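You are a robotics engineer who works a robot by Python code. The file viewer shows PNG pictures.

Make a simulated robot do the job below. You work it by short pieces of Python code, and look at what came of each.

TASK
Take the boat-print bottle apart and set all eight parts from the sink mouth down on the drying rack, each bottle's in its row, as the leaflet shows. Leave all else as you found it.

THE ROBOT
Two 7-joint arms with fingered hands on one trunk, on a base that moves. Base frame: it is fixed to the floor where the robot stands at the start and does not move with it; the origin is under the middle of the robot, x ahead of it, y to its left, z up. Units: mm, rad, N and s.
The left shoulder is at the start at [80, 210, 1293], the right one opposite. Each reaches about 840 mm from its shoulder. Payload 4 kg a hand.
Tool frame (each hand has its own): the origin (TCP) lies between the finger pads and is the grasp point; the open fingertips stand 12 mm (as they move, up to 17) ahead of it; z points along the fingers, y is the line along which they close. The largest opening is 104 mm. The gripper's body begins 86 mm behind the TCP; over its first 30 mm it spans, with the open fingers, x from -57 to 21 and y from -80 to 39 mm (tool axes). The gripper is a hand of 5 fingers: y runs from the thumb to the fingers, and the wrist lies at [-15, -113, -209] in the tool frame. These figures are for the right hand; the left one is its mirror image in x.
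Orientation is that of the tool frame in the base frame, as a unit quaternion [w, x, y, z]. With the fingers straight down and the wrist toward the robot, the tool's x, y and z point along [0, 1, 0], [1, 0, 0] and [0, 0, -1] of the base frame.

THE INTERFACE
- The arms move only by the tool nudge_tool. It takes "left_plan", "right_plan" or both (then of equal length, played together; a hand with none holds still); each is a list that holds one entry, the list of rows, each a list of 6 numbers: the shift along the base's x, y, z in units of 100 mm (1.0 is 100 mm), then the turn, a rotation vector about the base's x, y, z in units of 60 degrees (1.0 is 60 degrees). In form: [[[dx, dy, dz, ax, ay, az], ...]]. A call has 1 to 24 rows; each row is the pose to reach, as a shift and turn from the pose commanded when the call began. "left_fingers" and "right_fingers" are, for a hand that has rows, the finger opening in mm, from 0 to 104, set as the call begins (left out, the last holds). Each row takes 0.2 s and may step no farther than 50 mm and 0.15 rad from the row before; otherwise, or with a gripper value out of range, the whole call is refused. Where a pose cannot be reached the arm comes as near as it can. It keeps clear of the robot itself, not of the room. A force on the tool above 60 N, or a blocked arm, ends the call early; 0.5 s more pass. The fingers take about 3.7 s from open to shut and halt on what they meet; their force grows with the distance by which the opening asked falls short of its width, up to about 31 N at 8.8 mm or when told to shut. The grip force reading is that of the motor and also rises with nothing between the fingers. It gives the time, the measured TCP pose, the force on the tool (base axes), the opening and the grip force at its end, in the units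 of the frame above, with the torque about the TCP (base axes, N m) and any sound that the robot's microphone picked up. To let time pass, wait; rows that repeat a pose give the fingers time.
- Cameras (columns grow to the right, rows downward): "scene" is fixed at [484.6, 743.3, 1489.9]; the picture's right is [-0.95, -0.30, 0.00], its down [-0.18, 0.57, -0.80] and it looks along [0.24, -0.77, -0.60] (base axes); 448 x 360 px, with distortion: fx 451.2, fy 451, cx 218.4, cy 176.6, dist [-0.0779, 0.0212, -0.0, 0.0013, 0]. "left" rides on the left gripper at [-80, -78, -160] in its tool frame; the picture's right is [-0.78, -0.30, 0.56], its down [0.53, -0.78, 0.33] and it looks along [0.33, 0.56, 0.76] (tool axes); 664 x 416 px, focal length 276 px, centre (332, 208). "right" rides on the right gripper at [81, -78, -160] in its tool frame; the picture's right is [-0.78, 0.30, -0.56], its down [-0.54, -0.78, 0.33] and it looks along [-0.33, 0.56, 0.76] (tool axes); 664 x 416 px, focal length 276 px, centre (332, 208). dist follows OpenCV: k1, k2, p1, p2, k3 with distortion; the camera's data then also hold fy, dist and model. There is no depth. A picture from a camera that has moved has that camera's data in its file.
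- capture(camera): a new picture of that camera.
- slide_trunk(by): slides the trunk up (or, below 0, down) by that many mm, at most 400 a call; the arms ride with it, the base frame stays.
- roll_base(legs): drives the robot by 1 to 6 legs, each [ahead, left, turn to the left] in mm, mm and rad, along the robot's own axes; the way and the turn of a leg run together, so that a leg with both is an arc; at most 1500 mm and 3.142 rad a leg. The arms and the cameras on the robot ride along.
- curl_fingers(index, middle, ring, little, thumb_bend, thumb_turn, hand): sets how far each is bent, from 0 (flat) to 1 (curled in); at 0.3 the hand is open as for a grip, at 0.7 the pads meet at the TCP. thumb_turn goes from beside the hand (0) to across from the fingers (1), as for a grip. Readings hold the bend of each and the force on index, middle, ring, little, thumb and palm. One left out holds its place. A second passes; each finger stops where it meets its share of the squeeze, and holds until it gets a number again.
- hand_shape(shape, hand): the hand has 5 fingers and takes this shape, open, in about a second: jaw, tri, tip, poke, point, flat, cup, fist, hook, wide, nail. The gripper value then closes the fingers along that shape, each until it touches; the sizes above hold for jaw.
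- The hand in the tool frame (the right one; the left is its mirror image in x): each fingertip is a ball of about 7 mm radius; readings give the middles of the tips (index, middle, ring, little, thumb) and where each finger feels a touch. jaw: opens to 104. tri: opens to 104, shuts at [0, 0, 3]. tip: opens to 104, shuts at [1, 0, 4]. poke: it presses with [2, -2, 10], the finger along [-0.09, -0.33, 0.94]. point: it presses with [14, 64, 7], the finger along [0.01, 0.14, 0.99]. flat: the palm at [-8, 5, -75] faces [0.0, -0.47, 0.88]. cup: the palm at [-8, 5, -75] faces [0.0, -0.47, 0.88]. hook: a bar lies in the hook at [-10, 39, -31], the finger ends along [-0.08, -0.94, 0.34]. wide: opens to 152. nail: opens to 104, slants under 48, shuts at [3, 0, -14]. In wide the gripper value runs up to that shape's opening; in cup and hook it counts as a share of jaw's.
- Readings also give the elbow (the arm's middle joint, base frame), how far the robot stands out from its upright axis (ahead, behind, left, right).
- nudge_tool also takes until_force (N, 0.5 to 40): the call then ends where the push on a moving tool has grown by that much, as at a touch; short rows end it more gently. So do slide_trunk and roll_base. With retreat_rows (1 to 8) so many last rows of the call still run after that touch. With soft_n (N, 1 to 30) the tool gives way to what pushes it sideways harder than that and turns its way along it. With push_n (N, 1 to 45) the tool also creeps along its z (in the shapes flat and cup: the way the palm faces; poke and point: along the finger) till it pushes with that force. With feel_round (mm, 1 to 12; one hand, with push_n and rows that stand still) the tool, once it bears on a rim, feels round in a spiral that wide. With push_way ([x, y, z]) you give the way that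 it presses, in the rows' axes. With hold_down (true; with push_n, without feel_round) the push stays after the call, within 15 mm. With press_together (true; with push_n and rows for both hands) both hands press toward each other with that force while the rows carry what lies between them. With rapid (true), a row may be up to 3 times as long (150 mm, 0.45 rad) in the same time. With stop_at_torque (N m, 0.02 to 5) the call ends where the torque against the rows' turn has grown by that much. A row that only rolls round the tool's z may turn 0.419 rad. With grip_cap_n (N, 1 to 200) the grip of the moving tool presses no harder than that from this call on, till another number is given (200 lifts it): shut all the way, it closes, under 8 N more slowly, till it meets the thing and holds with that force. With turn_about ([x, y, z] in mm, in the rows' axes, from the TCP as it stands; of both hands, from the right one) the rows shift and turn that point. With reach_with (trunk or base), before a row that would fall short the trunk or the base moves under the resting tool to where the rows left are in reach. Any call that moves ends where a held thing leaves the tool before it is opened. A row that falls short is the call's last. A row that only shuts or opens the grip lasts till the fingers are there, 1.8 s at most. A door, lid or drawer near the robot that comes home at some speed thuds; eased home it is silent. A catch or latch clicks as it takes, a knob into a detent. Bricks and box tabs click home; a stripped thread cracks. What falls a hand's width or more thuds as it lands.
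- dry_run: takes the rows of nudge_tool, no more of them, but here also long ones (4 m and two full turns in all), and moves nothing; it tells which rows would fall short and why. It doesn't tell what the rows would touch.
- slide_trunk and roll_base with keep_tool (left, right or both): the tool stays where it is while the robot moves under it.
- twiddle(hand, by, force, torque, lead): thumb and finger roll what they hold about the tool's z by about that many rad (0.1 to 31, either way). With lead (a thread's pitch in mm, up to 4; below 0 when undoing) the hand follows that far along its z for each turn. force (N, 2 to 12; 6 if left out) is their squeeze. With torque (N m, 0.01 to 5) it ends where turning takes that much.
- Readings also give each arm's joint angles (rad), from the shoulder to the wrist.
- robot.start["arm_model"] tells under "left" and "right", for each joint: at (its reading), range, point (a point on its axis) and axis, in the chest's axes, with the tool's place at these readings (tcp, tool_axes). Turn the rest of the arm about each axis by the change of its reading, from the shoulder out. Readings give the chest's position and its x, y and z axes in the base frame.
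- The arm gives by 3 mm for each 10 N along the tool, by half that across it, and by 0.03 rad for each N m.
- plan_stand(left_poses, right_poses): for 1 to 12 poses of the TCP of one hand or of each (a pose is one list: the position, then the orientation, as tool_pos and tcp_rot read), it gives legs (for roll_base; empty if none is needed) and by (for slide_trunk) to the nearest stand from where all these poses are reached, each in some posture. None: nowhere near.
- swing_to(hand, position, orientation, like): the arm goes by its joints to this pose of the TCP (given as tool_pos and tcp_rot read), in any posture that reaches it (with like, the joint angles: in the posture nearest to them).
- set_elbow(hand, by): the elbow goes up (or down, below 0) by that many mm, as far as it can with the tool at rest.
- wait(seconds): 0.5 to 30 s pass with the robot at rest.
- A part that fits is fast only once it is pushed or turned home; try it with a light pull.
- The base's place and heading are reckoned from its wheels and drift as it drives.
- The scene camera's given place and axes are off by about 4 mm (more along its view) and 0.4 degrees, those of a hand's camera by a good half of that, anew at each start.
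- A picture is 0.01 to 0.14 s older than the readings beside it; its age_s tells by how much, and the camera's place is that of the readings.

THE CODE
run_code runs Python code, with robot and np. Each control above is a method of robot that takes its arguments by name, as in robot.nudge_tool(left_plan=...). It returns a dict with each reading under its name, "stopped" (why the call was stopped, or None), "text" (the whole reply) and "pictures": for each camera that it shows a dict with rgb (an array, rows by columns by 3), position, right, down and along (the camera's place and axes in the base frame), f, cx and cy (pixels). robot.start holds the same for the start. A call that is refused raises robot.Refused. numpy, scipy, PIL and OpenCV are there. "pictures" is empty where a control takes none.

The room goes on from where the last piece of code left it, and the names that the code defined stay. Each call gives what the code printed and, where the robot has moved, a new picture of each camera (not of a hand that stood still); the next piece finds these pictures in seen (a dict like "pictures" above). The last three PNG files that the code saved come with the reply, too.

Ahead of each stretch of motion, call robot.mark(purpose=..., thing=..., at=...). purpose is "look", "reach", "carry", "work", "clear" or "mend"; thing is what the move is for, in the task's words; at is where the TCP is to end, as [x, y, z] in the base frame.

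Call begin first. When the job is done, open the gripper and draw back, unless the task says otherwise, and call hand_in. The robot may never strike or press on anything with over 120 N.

Request:
begin()

```text
The code runs in /workdir/runs/start0.
clock: 0.0
left_tool_pos: [439.7, 197.9, 1084.5]
left_tcp_rot: [-0.001, 0.708, 0.707, -0.001]
left_ft_force: [0.7, 0.3, -0.1]
left_ft_torque: [0.0, -0.02, -0.02]
left_finger_gap: 103.9
left_grip_force: 0.0
left_shape: jaw
left_bend: [0.3, 0.3, 0.3, 0.3, 0.3, 0.97]
left_finger forces: [0.0, 0.0, 0.0, 0.0, 0.0, 0.1]
left_fingertips: [[-6.5, 58.2, 2.9], [11.6, 59.3, 3.5], [27.7, 60.6, -0.1], [43.1, 57.1, -18.7], [0.6, -59.0, 1.8]]
left_joint angles: [0.208, 0.501, -0.22, 2.175, 0.103, -2.014, 0.096]
left_elbow: [202.0, 240.4, 1021.4]
right_tool_pos: [550.8, -246.3, 1103.7]
right_tcp_rot: [-0.002, 0.707, 0.707, 0.0]
right_ft_force: [-0.1, -0.3, 0.8]
right_ft_torque: [0.0, -0.02, 0.04]
right_finger_gap: 103.7
right_grip_force: 0.1
right_shape: jaw
right_bend: [0.3, 0.3, 0.3, 0.3, 0.3, 0.97]
right_finger forces: [0.1, 0.0, 0.1, 0.0, 0.1, 0.0]
right_fingertips: [[6.2, 57.8, 2.6], [-11.0, 59.5, 4.7], [-28.5, 58.4, -0.1], [-42.7, 57.3, -18.7], [0.6, -60.1, 1.4]]
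right_joint angles: [0.251, 0.773, -0.136, 1.73, 0.176, -1.845, -0.016]
right_elbow: [271.2, -262.8, 1065.4]
trunk travel left (down, up): [-668.0, 172.0]
robot x, y, heading: [-1.3, -4.0, 0.002]
stands out: [627.0, 270.0, 290.0, 313.0]
chest position: [3.2, -0.4, 1292.7]
chest axes: [[1.0, 0.0, -0.0026], [0.0, 1.0, 0.0001], [0.0026, -0.0001, 1.0]]
at 0 s; pictures: scene, right, left
```

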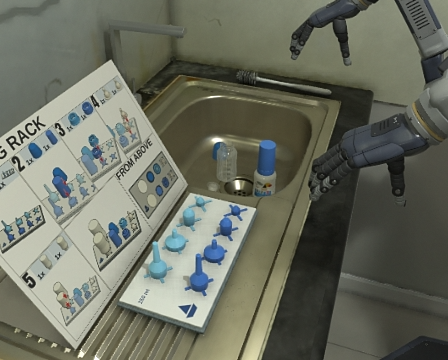

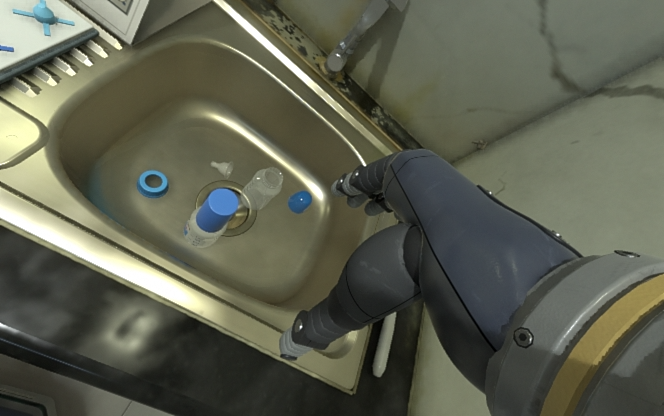

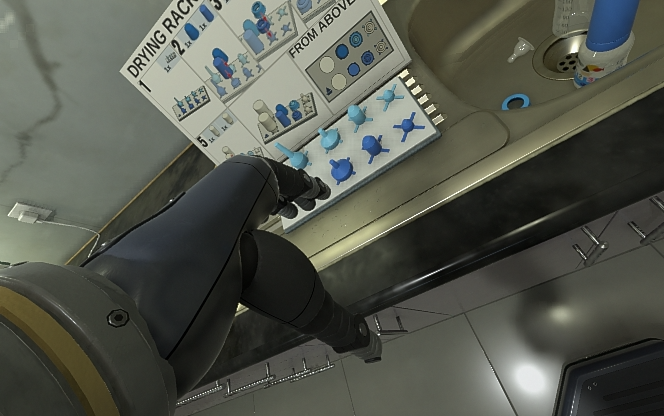

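```python
from PIL import Image
import cv2, json
print(robot.start.keys())
P=robot.start['pictures']
for k,v in P.items():
    print(k,{a:(b if a!='rgb' else b.shape) for a,b in v.items()})
def crop(pic,box,s,name):
    im=Image.fromarray(np.asarray(pic['rgb']).astype(np.uint8)).crop(box)
    im=im.resize((int(im.width*s),int(im.height*s)),Image.BICUBIC); im.save(name)
crop(P['scene'],(0,50,270,360),4,'a.png')
crop(P['left'],(110,0,450,240),4,'b.png')
crop(P['right'],(110,130,340,280),5,'c.png')
print(robot.start['arm_model'])
```

```text
dict_keys(['stopped', 'text', 'clock', 'left_tool_pos', 'left_tcp_rot', 'left_ft_force', 'left_ft_torque', 'left_finger_gap', 'left_grip_force', 'left_shape', 'left_bend', 'left_finger forces', 'left_fingertips', 'left_joint angles', 'left_elbow', 'right_tool_pos', 'right_tcp_rot', 'right_ft_force', 'right_ft_torque', 'right_finger_gap', 'right_grip_force', 'right_shape', 'right_bend', 'right_finger forces', 'right_fingertips', 'right_joint angles', 'right_elbow', 'trunk travel left (down, up)', 'robot x, y, heading', 'stands out', 'chest position', 'chest axes', 'pictures', 'arm_model'])
scene {'position': array([ 484.6,  743.3, 1489.9]), 'right': array([-0.9546, -0.2979,  0.    ]), 'down': array([-0.1781,  0.5709, -0.8015]), 'along': array([ 0.2387, -0.7651, -0.598 ]), 'f': 451.2, 'cx': 218.4, 'cy': 176.6, 'fy': 451.0, 'dist': array([-0.0779,  0.0212, -0.    ,  0.0013,  0.    ]), 'model': 'radial', 'age_s': 0.114, 'rgb': (360, 448, 3)}
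right {'position': array([ 472.1, -166.6, 1264.8]), 'right': array([ 0.2977, -0.7772,  0.5544]), 'down': array([-0.777 , -0.5346, -0.3321]), 'along': array([ 0.5546, -0.332 , -0.763 ]), 'f': 275.9, 'cx': 332.0, 'cy': 208.0, 'age_s': 0.015, 'rgb': (416, 664, 3)}
left {'position': array([ 360.8,  117.2, 1243.4]), 'right': array([-0.2963, -0.7763, -0.5563]), 'down': array([-0.7772,  0.5345, -0.332 ]), 'along': array([ 0.5551,  0.334 , -0.7618]), 'f': 275.9, 'cx': 332.0, 'cy': 208.0, 'age_s': 0.039, 'rgb': (416, 664, 3)}
{'left': {'at': [0.20804, 0.50143, -0.22078, 2.17538, 0.1021, -2.01394, 0.09669], 'range': [[-1.8675, 1.8675], [-1.15192, 2.16421], [-2.56563, 2.56563], [0.03491, 2.56563], [-2.86234, 2.86234], [-2.00713, 2.00713], [-3.00197, 3.00197]], 'point': [[76.5, 210.2, 70.3], [76.7, 210.2, 0.3], [119.2, 219.1, -78.5], [200.8, 240.7, -271.9], [226.9, 231.1, -177.8], [320.0, 213.3, 2.8], [362.3, 213.3, -52.9]], 'axis': [[-0.0026, 0.0001, 1.0], [0.2065, -0.9784, 0.0007], [-0.4725, -0.0991, 0.8757], [0.0139, -0.9944, -0.1051], [-0.4565, 0.0872, -0.8855], [-0.0769, -0.9953, -0.0583], [-0.605, 0.0001, 0.7962]], 'slides': [False, False, False, False, False, False, False], 'tcp': [434.3, 198.3, -206.0], 'tool_axes': [[0.0, 1.0, -0.0001], [1.0, 0.0, 0.004], [0.004, -0.0001, -1.0]]}, 'right': {'at': [0.2508, 0.77301, -0.13701, 1.72962, 0.17558, -1.84481, -0.01571], 'range': [[-1.8675, 1.8675], [-1.15192, 2.16421], [-2.56563, 2.56563], [0.03491, 2.56563], [-2.86234, 2.86234], [-2.00713, 2.00713], [-3.00197, 3.00197]], 'point': [[76.5, -209.8, 70.3], [76.7, -209.8, 0.3], [137.7, -225.4, -63.9], [265.8, -261.0, -227.8], [308.0, -258.9, -139.3], [430.9, -262.1, 23.5], [473.3, -262.0, -32.2]], 'axis': [[0.0026, -0.0001, -1.0], [-0.2481, -0.9687, -0.0005], [0.6783, -0.1734, -0.7141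], [-0.1514, -0.9839, 0.0951], [0.6027, -0.0156, 0.7978], [-0.0122, -0.9999, -0.0104], [0.605, 0.0009, -0.7962]], 'slides': [False, False, False, False, False, False, False], 'tcp': [545.2, -246.9, -185.3], 'tool_axes': [[-0.0003, 1.0, 0.0009], [1.0, 0.0003, 0.004], [0.004, 0.0009, -1.0]]}}
at 0 s; pictures: a.png, b.png, c.png
```

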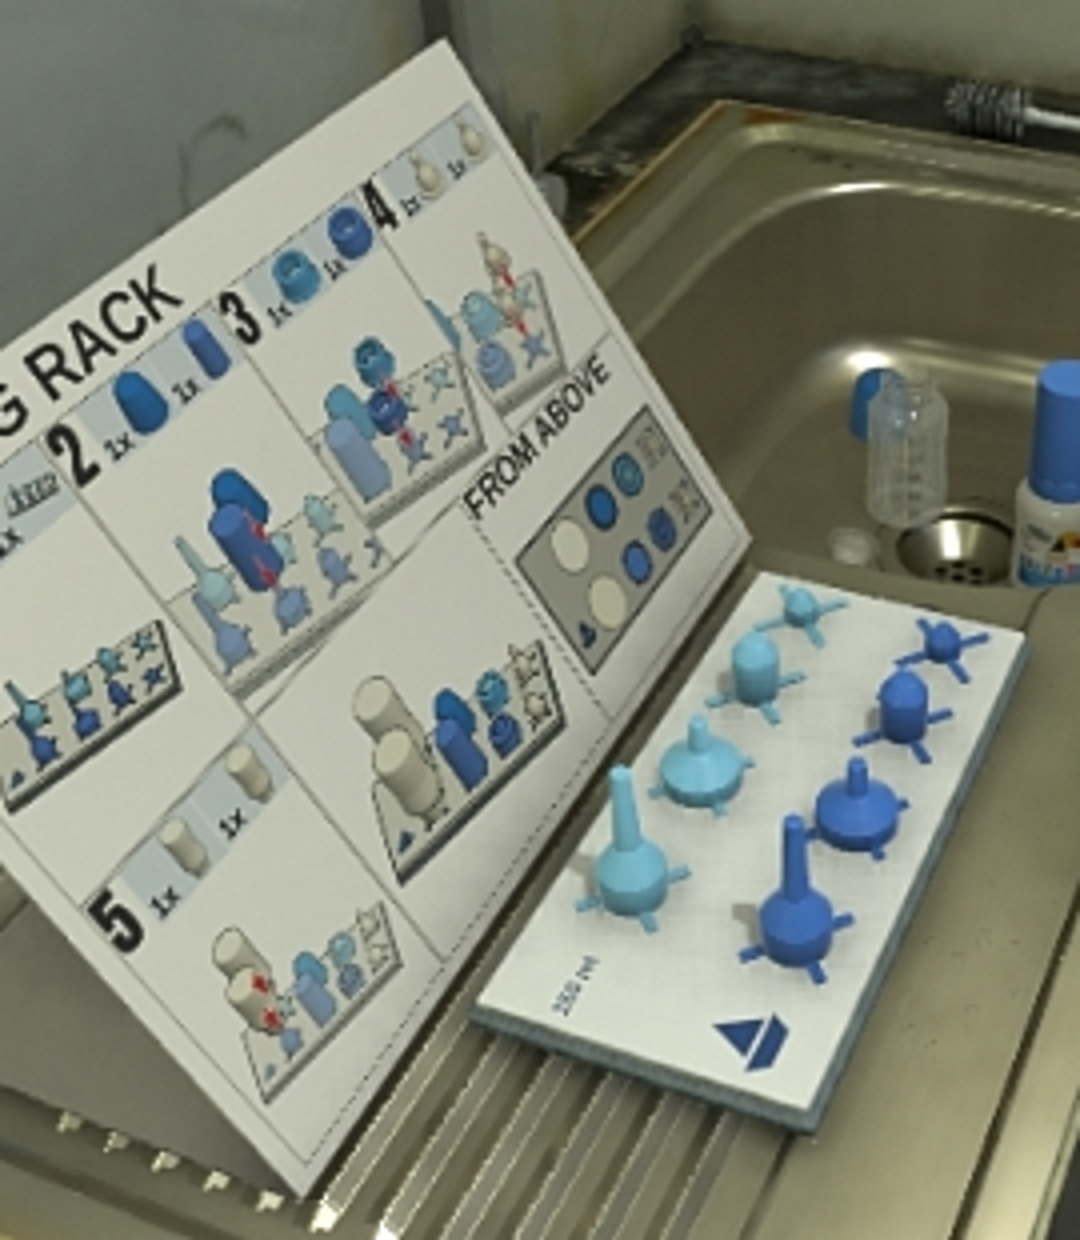

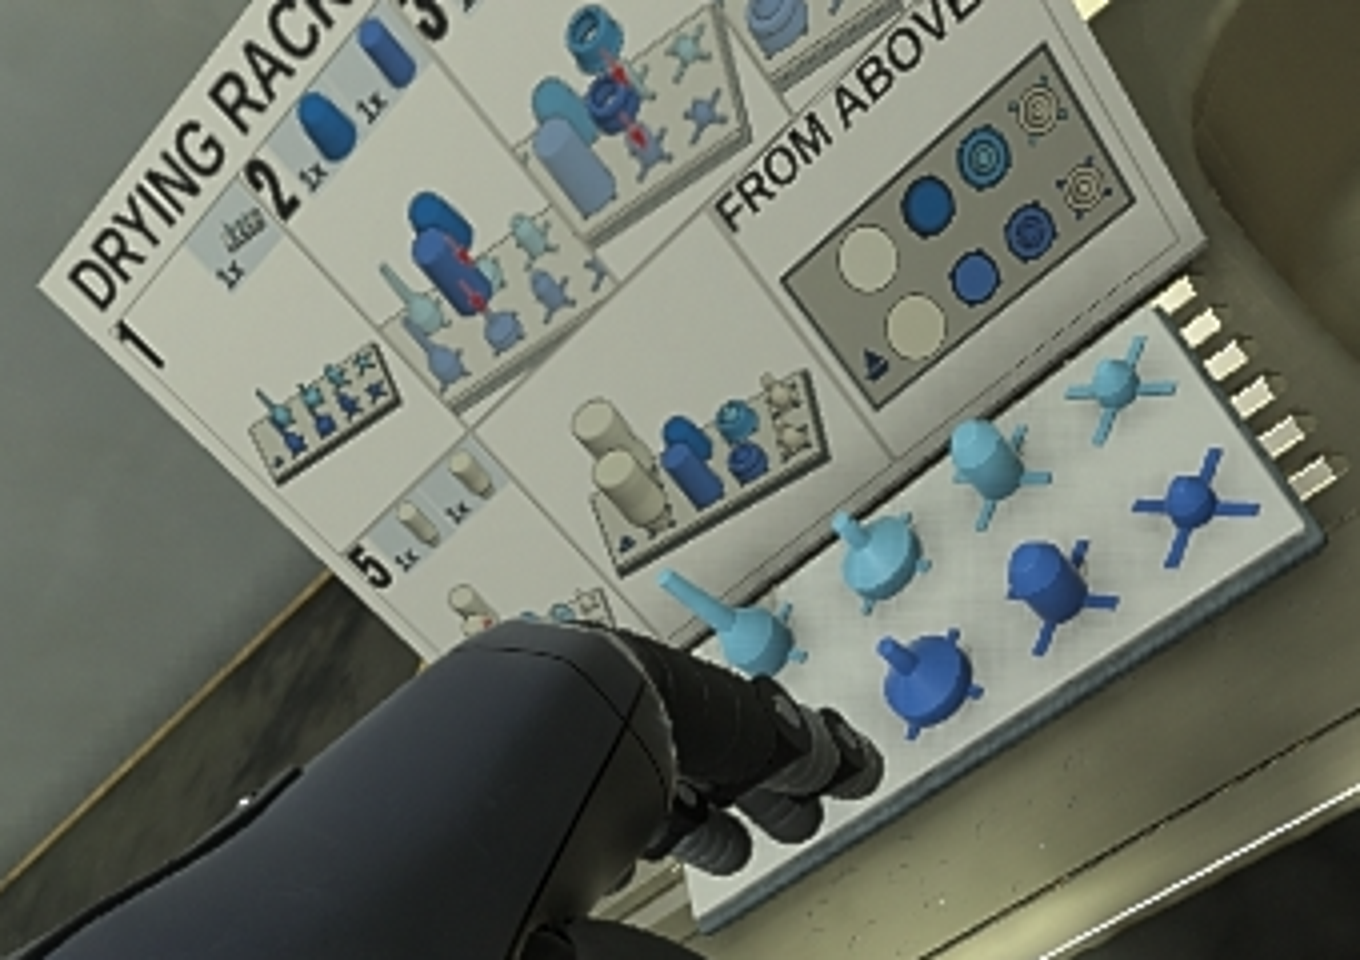

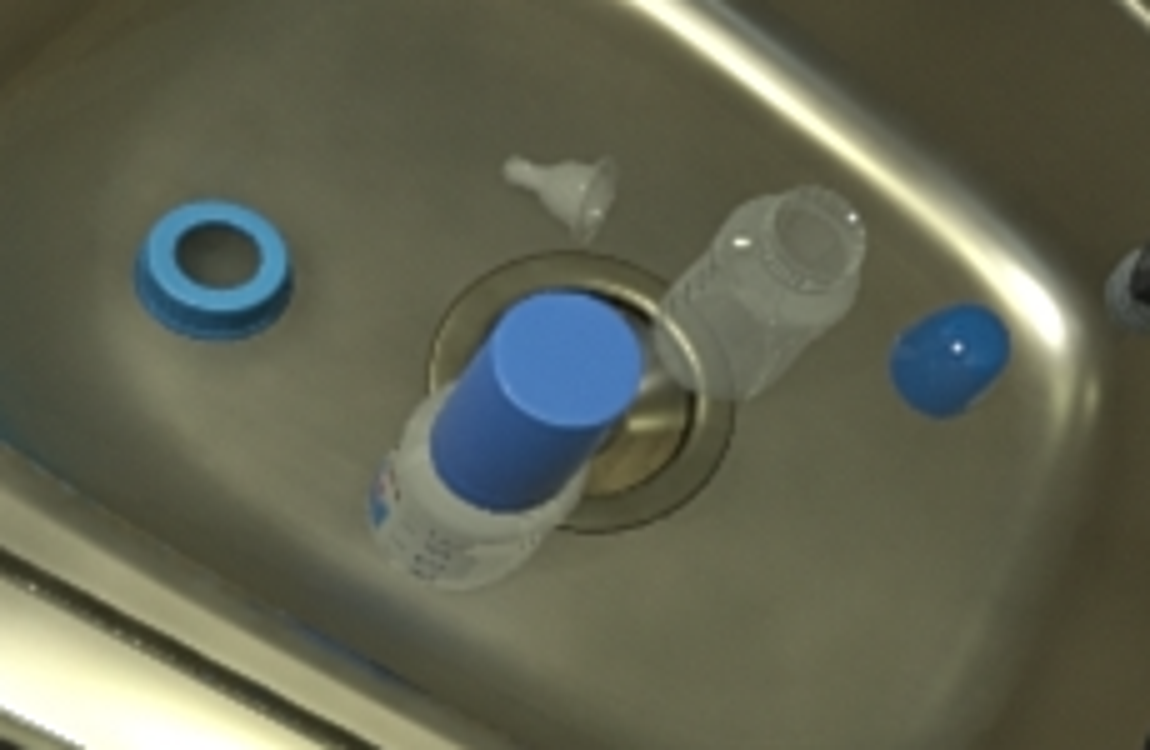

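```python
from PIL import ImageDraw
from scipy.spatial.transform import Rotation as Rot
def cropg(pic,box,s,name,step=10,marks=None):
    im=Image.fromarray(np.asarray(pic['rgb']).astype(np.uint8)).crop(box)
    im=im.resize((int(im.width*s),int(im.height*s)),Image.BICUBIC)
    d=ImageDraw.Draw(im)
    for x in range((box[0]//step+1)*step,box[2],step):
        X=(x+0.5-box[0])*s; d.line([(X,0),(X,8)],fill=(255,255,0)); d.text((X+2,8),str(x),fill=(255,255,0))
    for y in range((box[1]//step+1)*step,box[3],step):
        Y=(y+0.5-box[1])*s; d.line([(0,Y),(8,Y)],fill=(255,255,0)); d.text((10,Y-5),str(y),fill=(255,255,0))
    if marks is not None:
        for m in marks:
            X=(m[0]+0.5-box[0])*s;Y=(m[1]+0.5-box[1])*s
            d.ellipse([X-1.2,Y-1.2,X+1.2,Y+1.2],fill=(255,0,0))
    im.save(name)
cropg(P['scene'],(190,120,300,220),10,'a.png')
cropg(P['left'],(480,0,664,130),7,'b.png')
cropg(P['scene'],(110,180,270,345),7,'c.png')
```

```text
at 0 s; pictures: a.png, b.png, c.png
```

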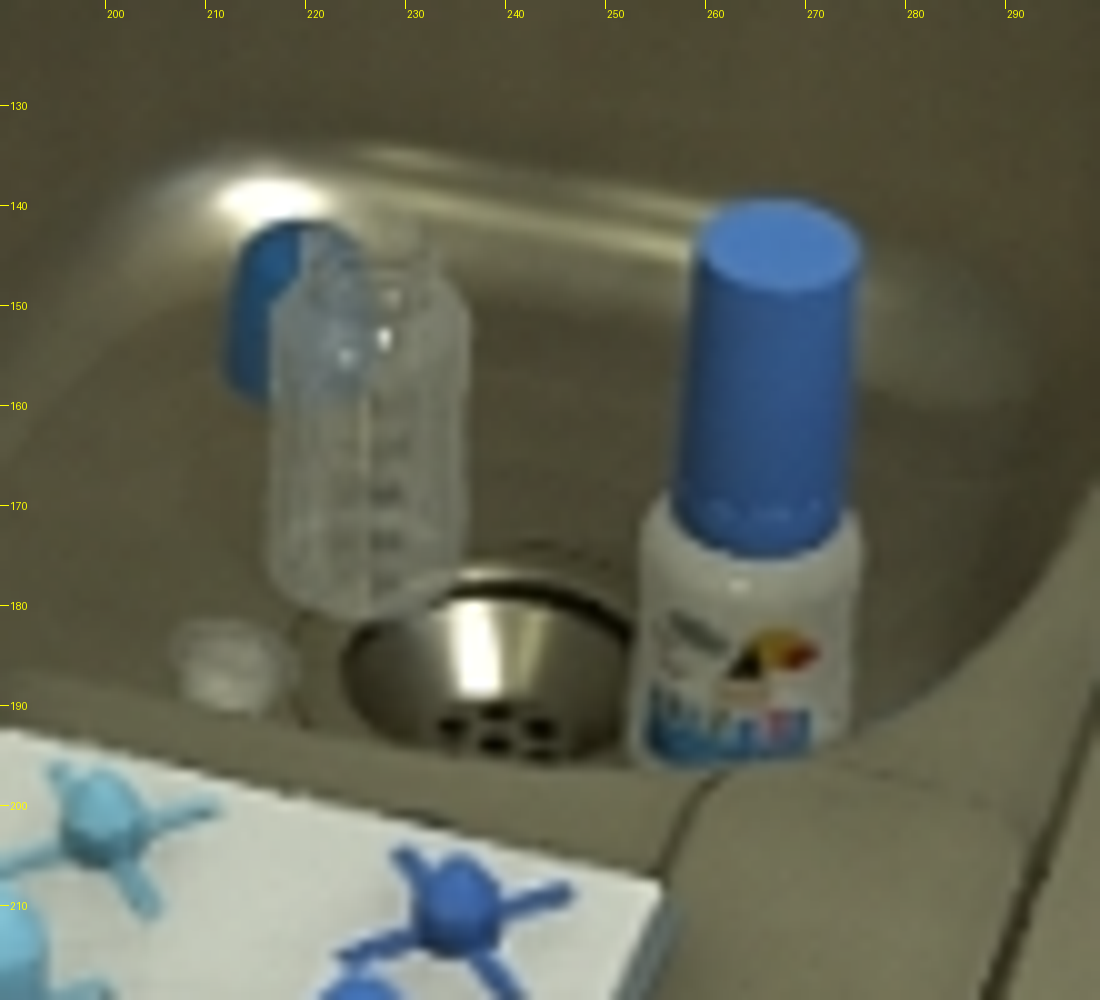

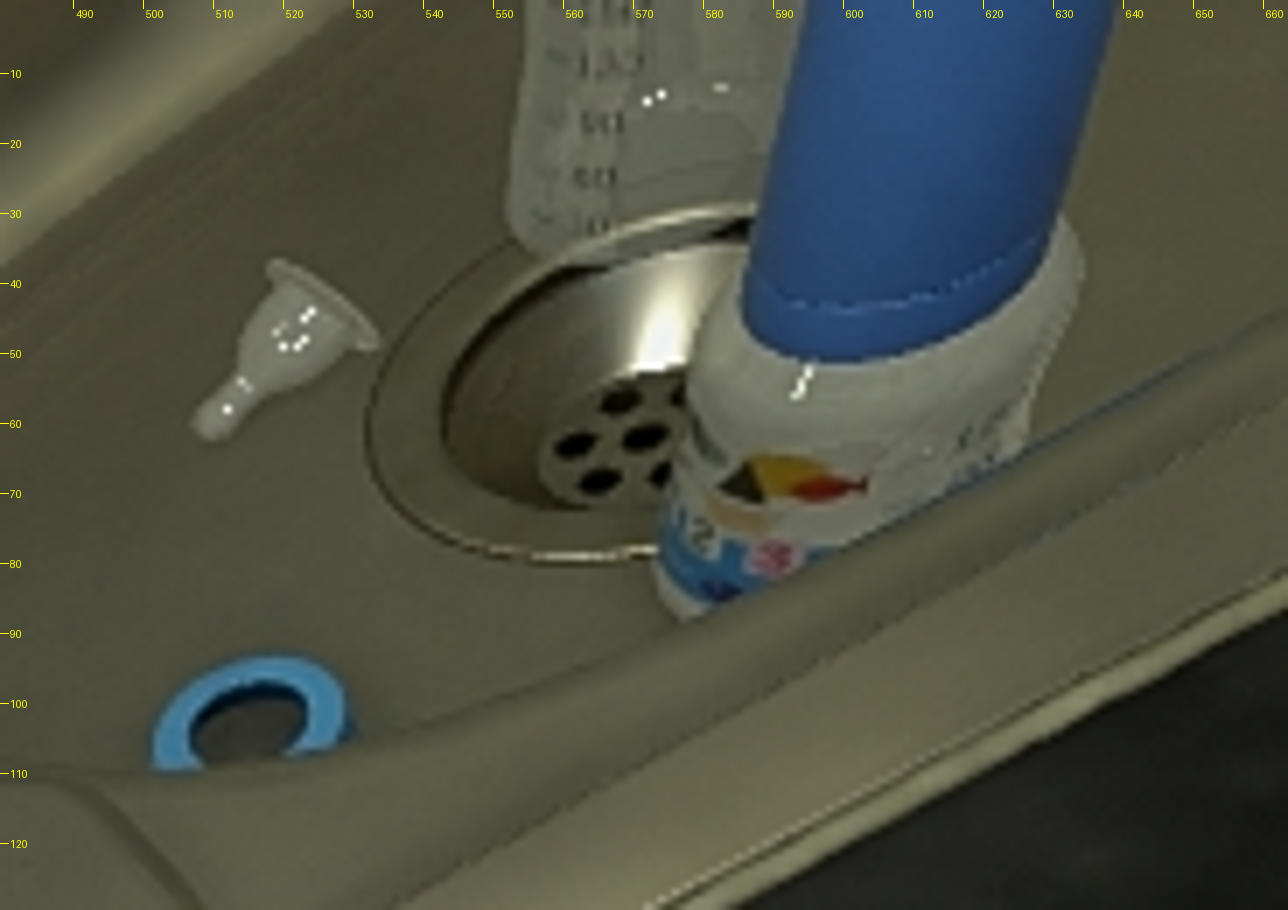

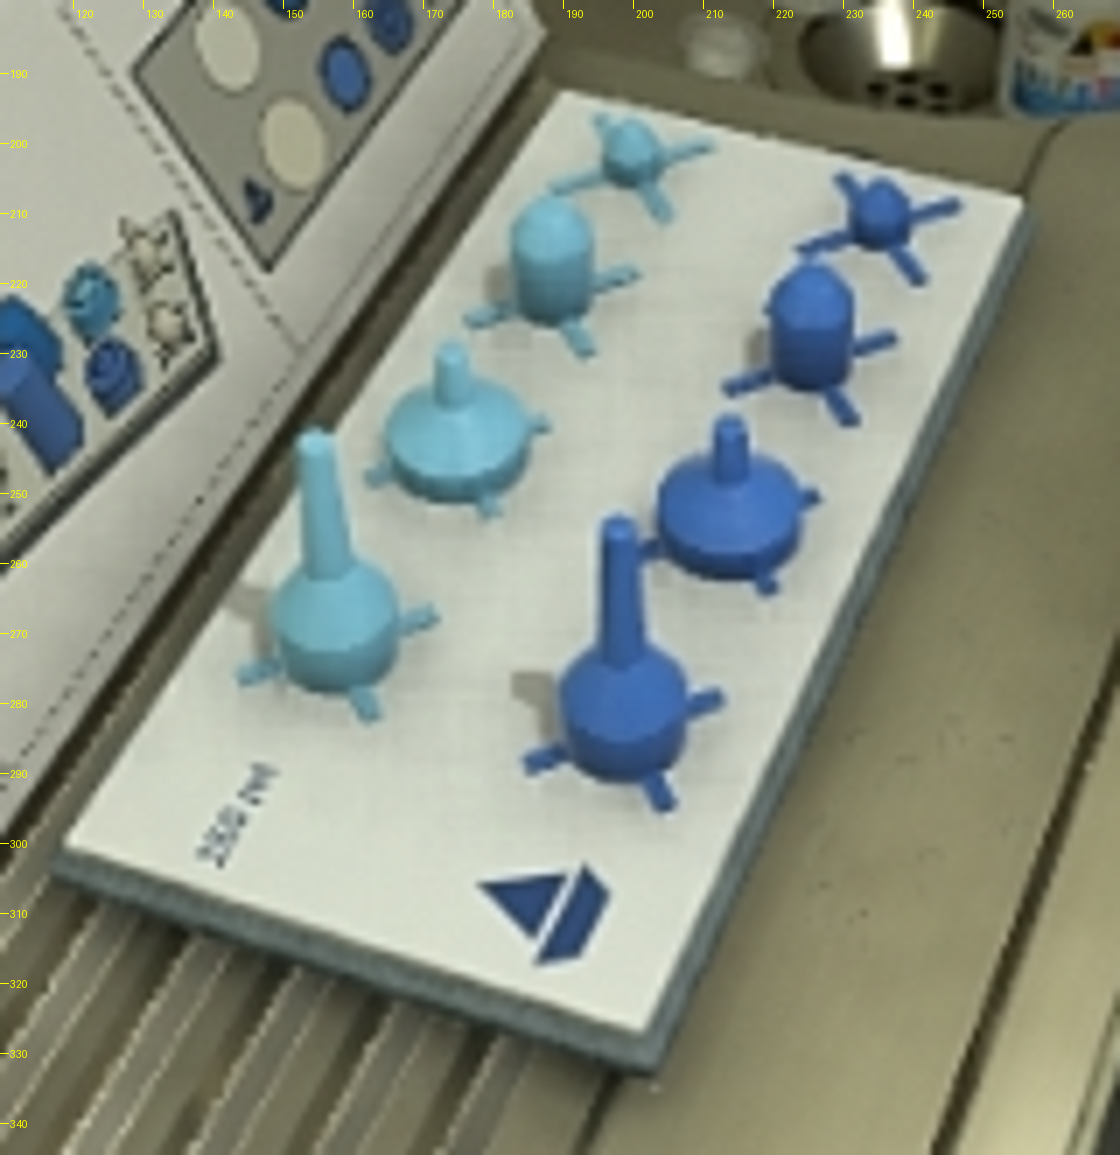

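```python
def ray(pic,u,v):
    x=(u-pic['cx'])/pic['f']; y=(v-pic['cy'])/pic.get('fy',pic['f'])
    if 'dist' in pic:
        K=np.array([[pic['f'],0,pic['cx']],[0,pic['fy'],pic['cy']],[0,0,1]])
        x,y=cv2.undistortPoints(np.array([[[u,v]]],float),K,np.array(pic['dist']))[0,0]
    d=np.array(pic['right'])*x+np.array(pic['down'])*y+np.array(pic['along'])
    return np.array(pic['position'],float),d/np.linalg.norm(d)
def proj(pic,X):
    X=np.atleast_2d(np.array(X,float))-pic['position']
    c=np.stack([X@pic['right'],X@pic['down'],X@pic['along']],1)
    x=c[:,0]/c[:,2];y=c[:,1]/c[:,2]
    if 'dist' in pic:
        k1,k2,p1,p2,k3=pic['dist'];r=x*x+y*y;q=1+k1*r+k2*r*r+k3*r**3
        x,y=x*q+2*p1*x*y+p2*(r+2*x*x),y*q+p1*(r+2*y*y)+2*p2*x*y
    return np.stack([x*pic['f']+pic['cx'],y*pic.get('fy',pic['f'])+pic['cy']],1)
def tri(*obs):
    A=np.zeros((3,3));b=np.zeros(3);R=[]
    for pic,u,v in obs:
        o,d=ray(pic,u,v);M=np.eye(3)-np.outer(d,d);A+=M;b+=M@o;R.append((o,M))
    X=np.linalg.solve(A,b)
    return X.round(1),[round(float(np.linalg.norm(M@(X-o))),1) for o,M in R]
def onz(pic,u,v,z):
    o,d=ray(pic,u,v);return (o+d*(z-o[2])/d[2]).round(1)
np.set_printoptions(suppress=True,precision=3,linewidth=160)
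cropg(P['left'],(265,70,445,240),7,'a.png')
cropg(P['right'],(0,0,140,100),8,'b.png')
cropg(P['right'],(125,150,325,260),7,'c.png')
```

```text
at 0 s; pictures: a.png, b.png, c.png
```

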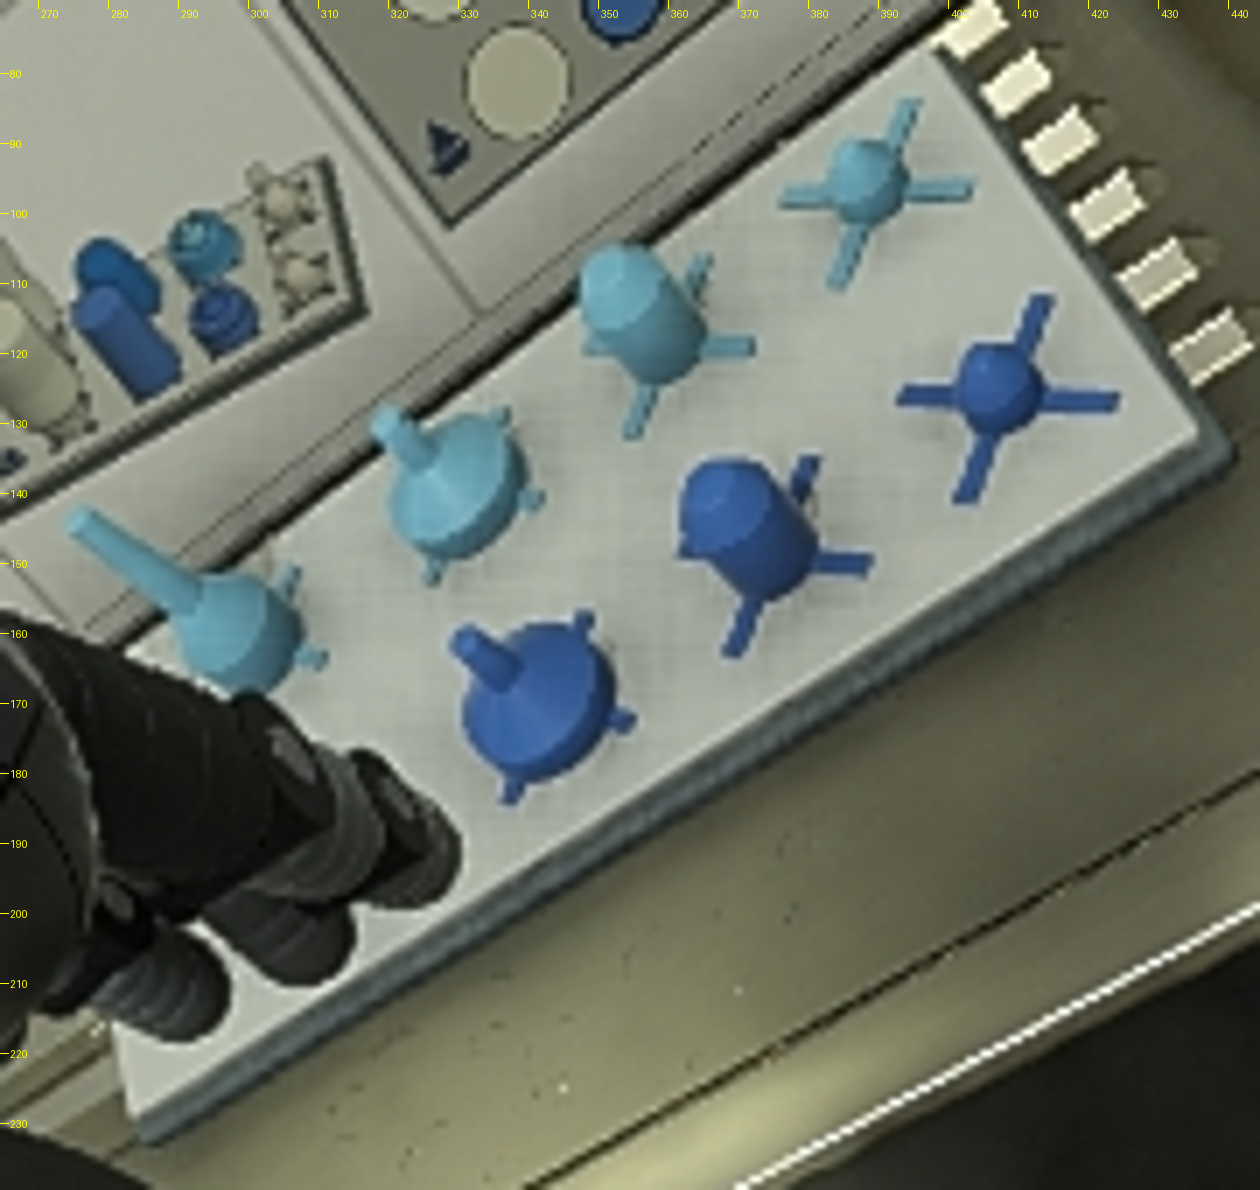

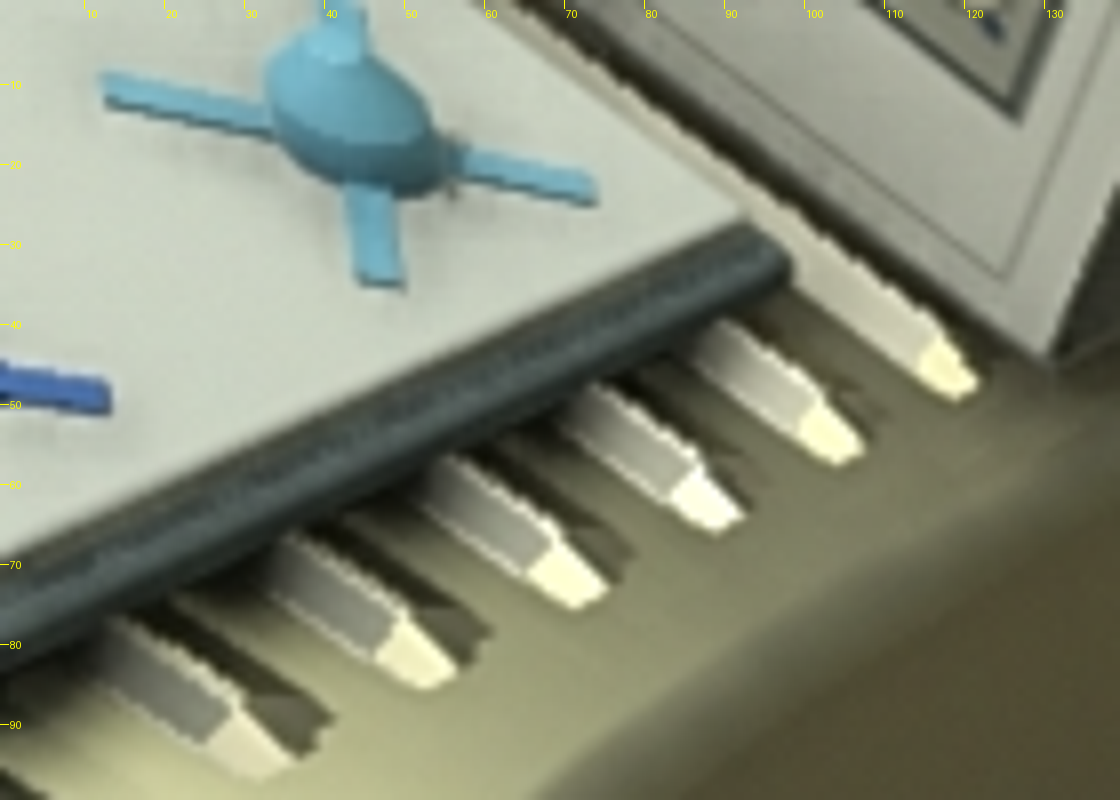

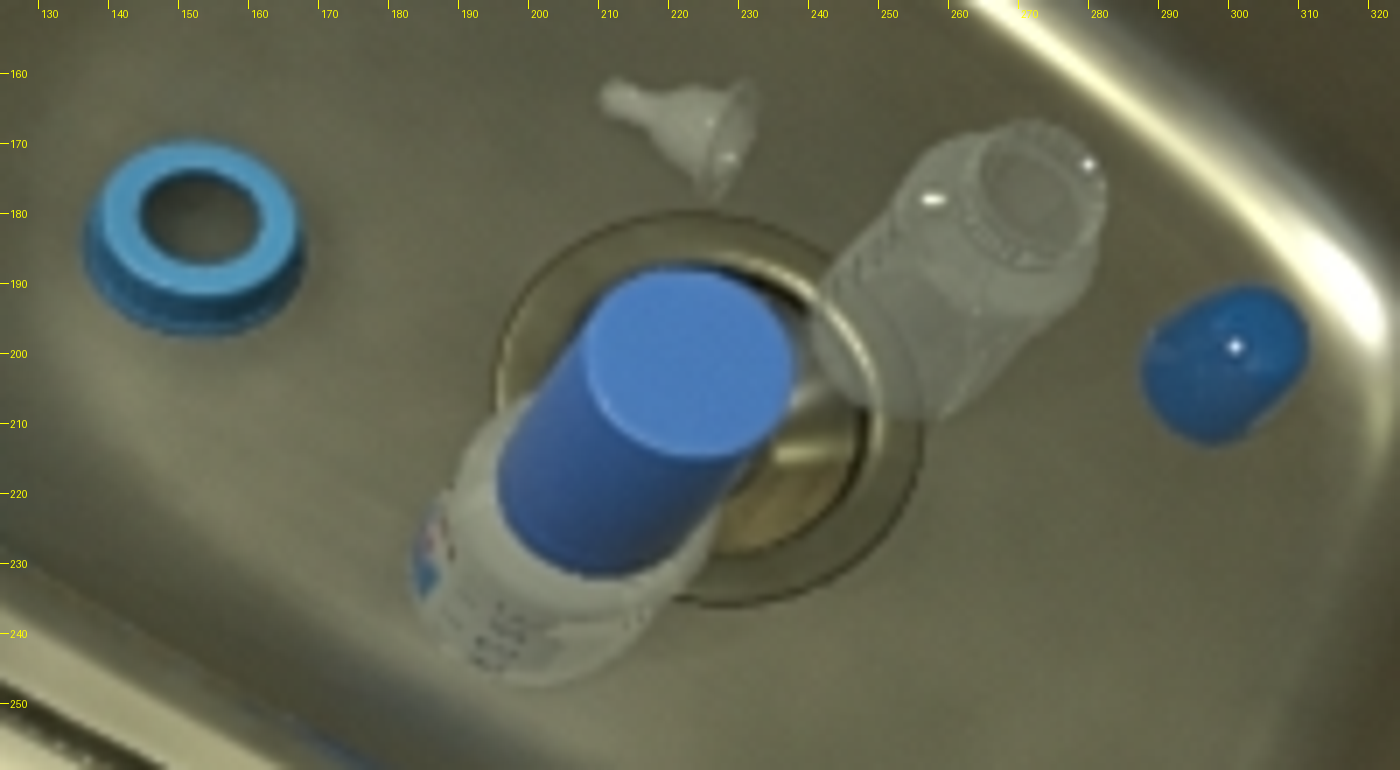

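```python
S,L,R=P['scene'],P['left'],P['right']
def c2p(box,s,X,Y): return (box[0]+X/s-0.5, box[1]+Y/s-0.5)
sc=lambda X,Y:(S,)+c2p((110,180),7,X,Y)
sa=lambda X,Y:(S,)+c2p((190,120),10,X,Y)
la=lambda X,Y:(L,)+c2p((265,70),7,X,Y)
lb=lambda X,Y:(L,)+c2p((480,0),7,X,Y)
rb=lambda X,Y:(R,)+c2p((0,0),8,X,Y)
rc=lambda X,Y:(R,)+c2p((125,150),7,X,Y)
print('corner far right',tri(sc(563,90),la(930,48),rb(745,215)))
print('corner near right',tri(sc(1023,200),la(1198,432)))
print('corner near left',tri(sc(645,1032),la(133,1115)))
print('peg light bottle top',tri(sc(316,436),la(80,518)))
print('peg light cap top',tri(sc(451,349),la(388,419)))
print('peg dark cap top',tri(sc(730,423),la(466,639)))
print('peg light ring top',tri(sc(551,205),la(612,270)))
print('peg dark ring top',tri(sc(812,272),la(715,487)))
print('peg light teat top',tri(sc(632,128),la(862,162),rb(335,35)))
print('peg dark teat top',tri(sc(881,189),la(992,364)))
print('arm ends', tri(sc(710,148),la(972,187),rb(380,280)),tri(sc(958,205),la(1118,400)),tri(sc(840,177),la(1045,296),rb(110,393)))
print('boat cap top',tri(sa(779,246),rc(690,362)))
print('boat cap bottom', tri(sa(758,512),rc(600,485),lb(895,280)))
print('ring top',tri(rc(200,217),lb(250,722)))
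print('teat tip',tri(rc(603,96),lb(205,432)))
print('teat base',tri(rc(730,140),lb(325,305),sa(232,660)))
print('clear mouth',tri(rc(1040,188),sa(368,250)))
print('dome top',tri(rc(1262,330),sa(298,245)))
print('drain',tri(rc(710,408),lb(660,375),sa(490,670)))
```

```text
corner far right (array([752.6,  71.5, 909.8]), [3.0, 3.1, 2.3])
corner near right (array([615.1,  75.9, 906.8]), [1.1, 1.1])
corner near left (array([628.5, 366.2, 907.5]), [0.2, 0.2])
peg light bottle top (array([732.2, 287.1, 979. ]), [1.6, 1.6])
peg light cap top (array([729.6, 217.3, 944.5]), [1.1, 1.1])
peg dark cap top (array([655.1, 221.2, 944.6]), [1.1, 1.1])
peg light ring top (array([726.2, 154.2, 940. ]), [1.8, 1.8])
peg dark ring top (array([652.4, 158.4, 939.5]), [2.0, 2.0])
peg light teat top (array([720.9, 100.1, 926.3]), [2.7, 5.1, 3.5])
peg dark teat top (array([650.2,  99.6, 920.7]), [1.6, 1.6])
arm ends (array([703.6,  84. , 911.6]), [2.2, 2.9, 2.4]) (array([632.2,  84.1, 907.8]), [0.7, 0.7]) (array([664.6,  85.7, 911.9]), [2.1, 2.8, 2.2])
boat cap top (array([ 644.5, -171.3,  900.1]), [1.4, 1.4])
boat cap bottom (array([ 643.3, -172.8,  819.7]), [2.9, 2.0, 3.7])
ring top (array([670.8, -64.5, 769.6]), [0.9, 0.9])
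teat tip (array([ 765.7, -115.1,  754.7]), [0.6, 0.6])
teat base (array([ 776. , -150.6,  757.8]), [2.6, 3.4, 3.2])
clear mouth (array([ 761.7, -218.9,  846.9]), [1.8, 1.8])
dome top (array([ 807.5, -306.6,  785.5]), [2.6, 2.6])
drain (array([ 712.1, -187.1,  739.7]), [3.8, 4.7, 6.5])
at 0 s; pictures: none, as the robot has not moved
```

```python
cropg(S,(0,0,448,360),3,'a.png',step=20)
cropg(R,(0,0,448,416),3,'b.png',step=20)
cropg(L,(100,0,664,416),2.5,'c.png',step=20)
```

```text
at 0 s; pictures: a.png, b.png, c.png
```

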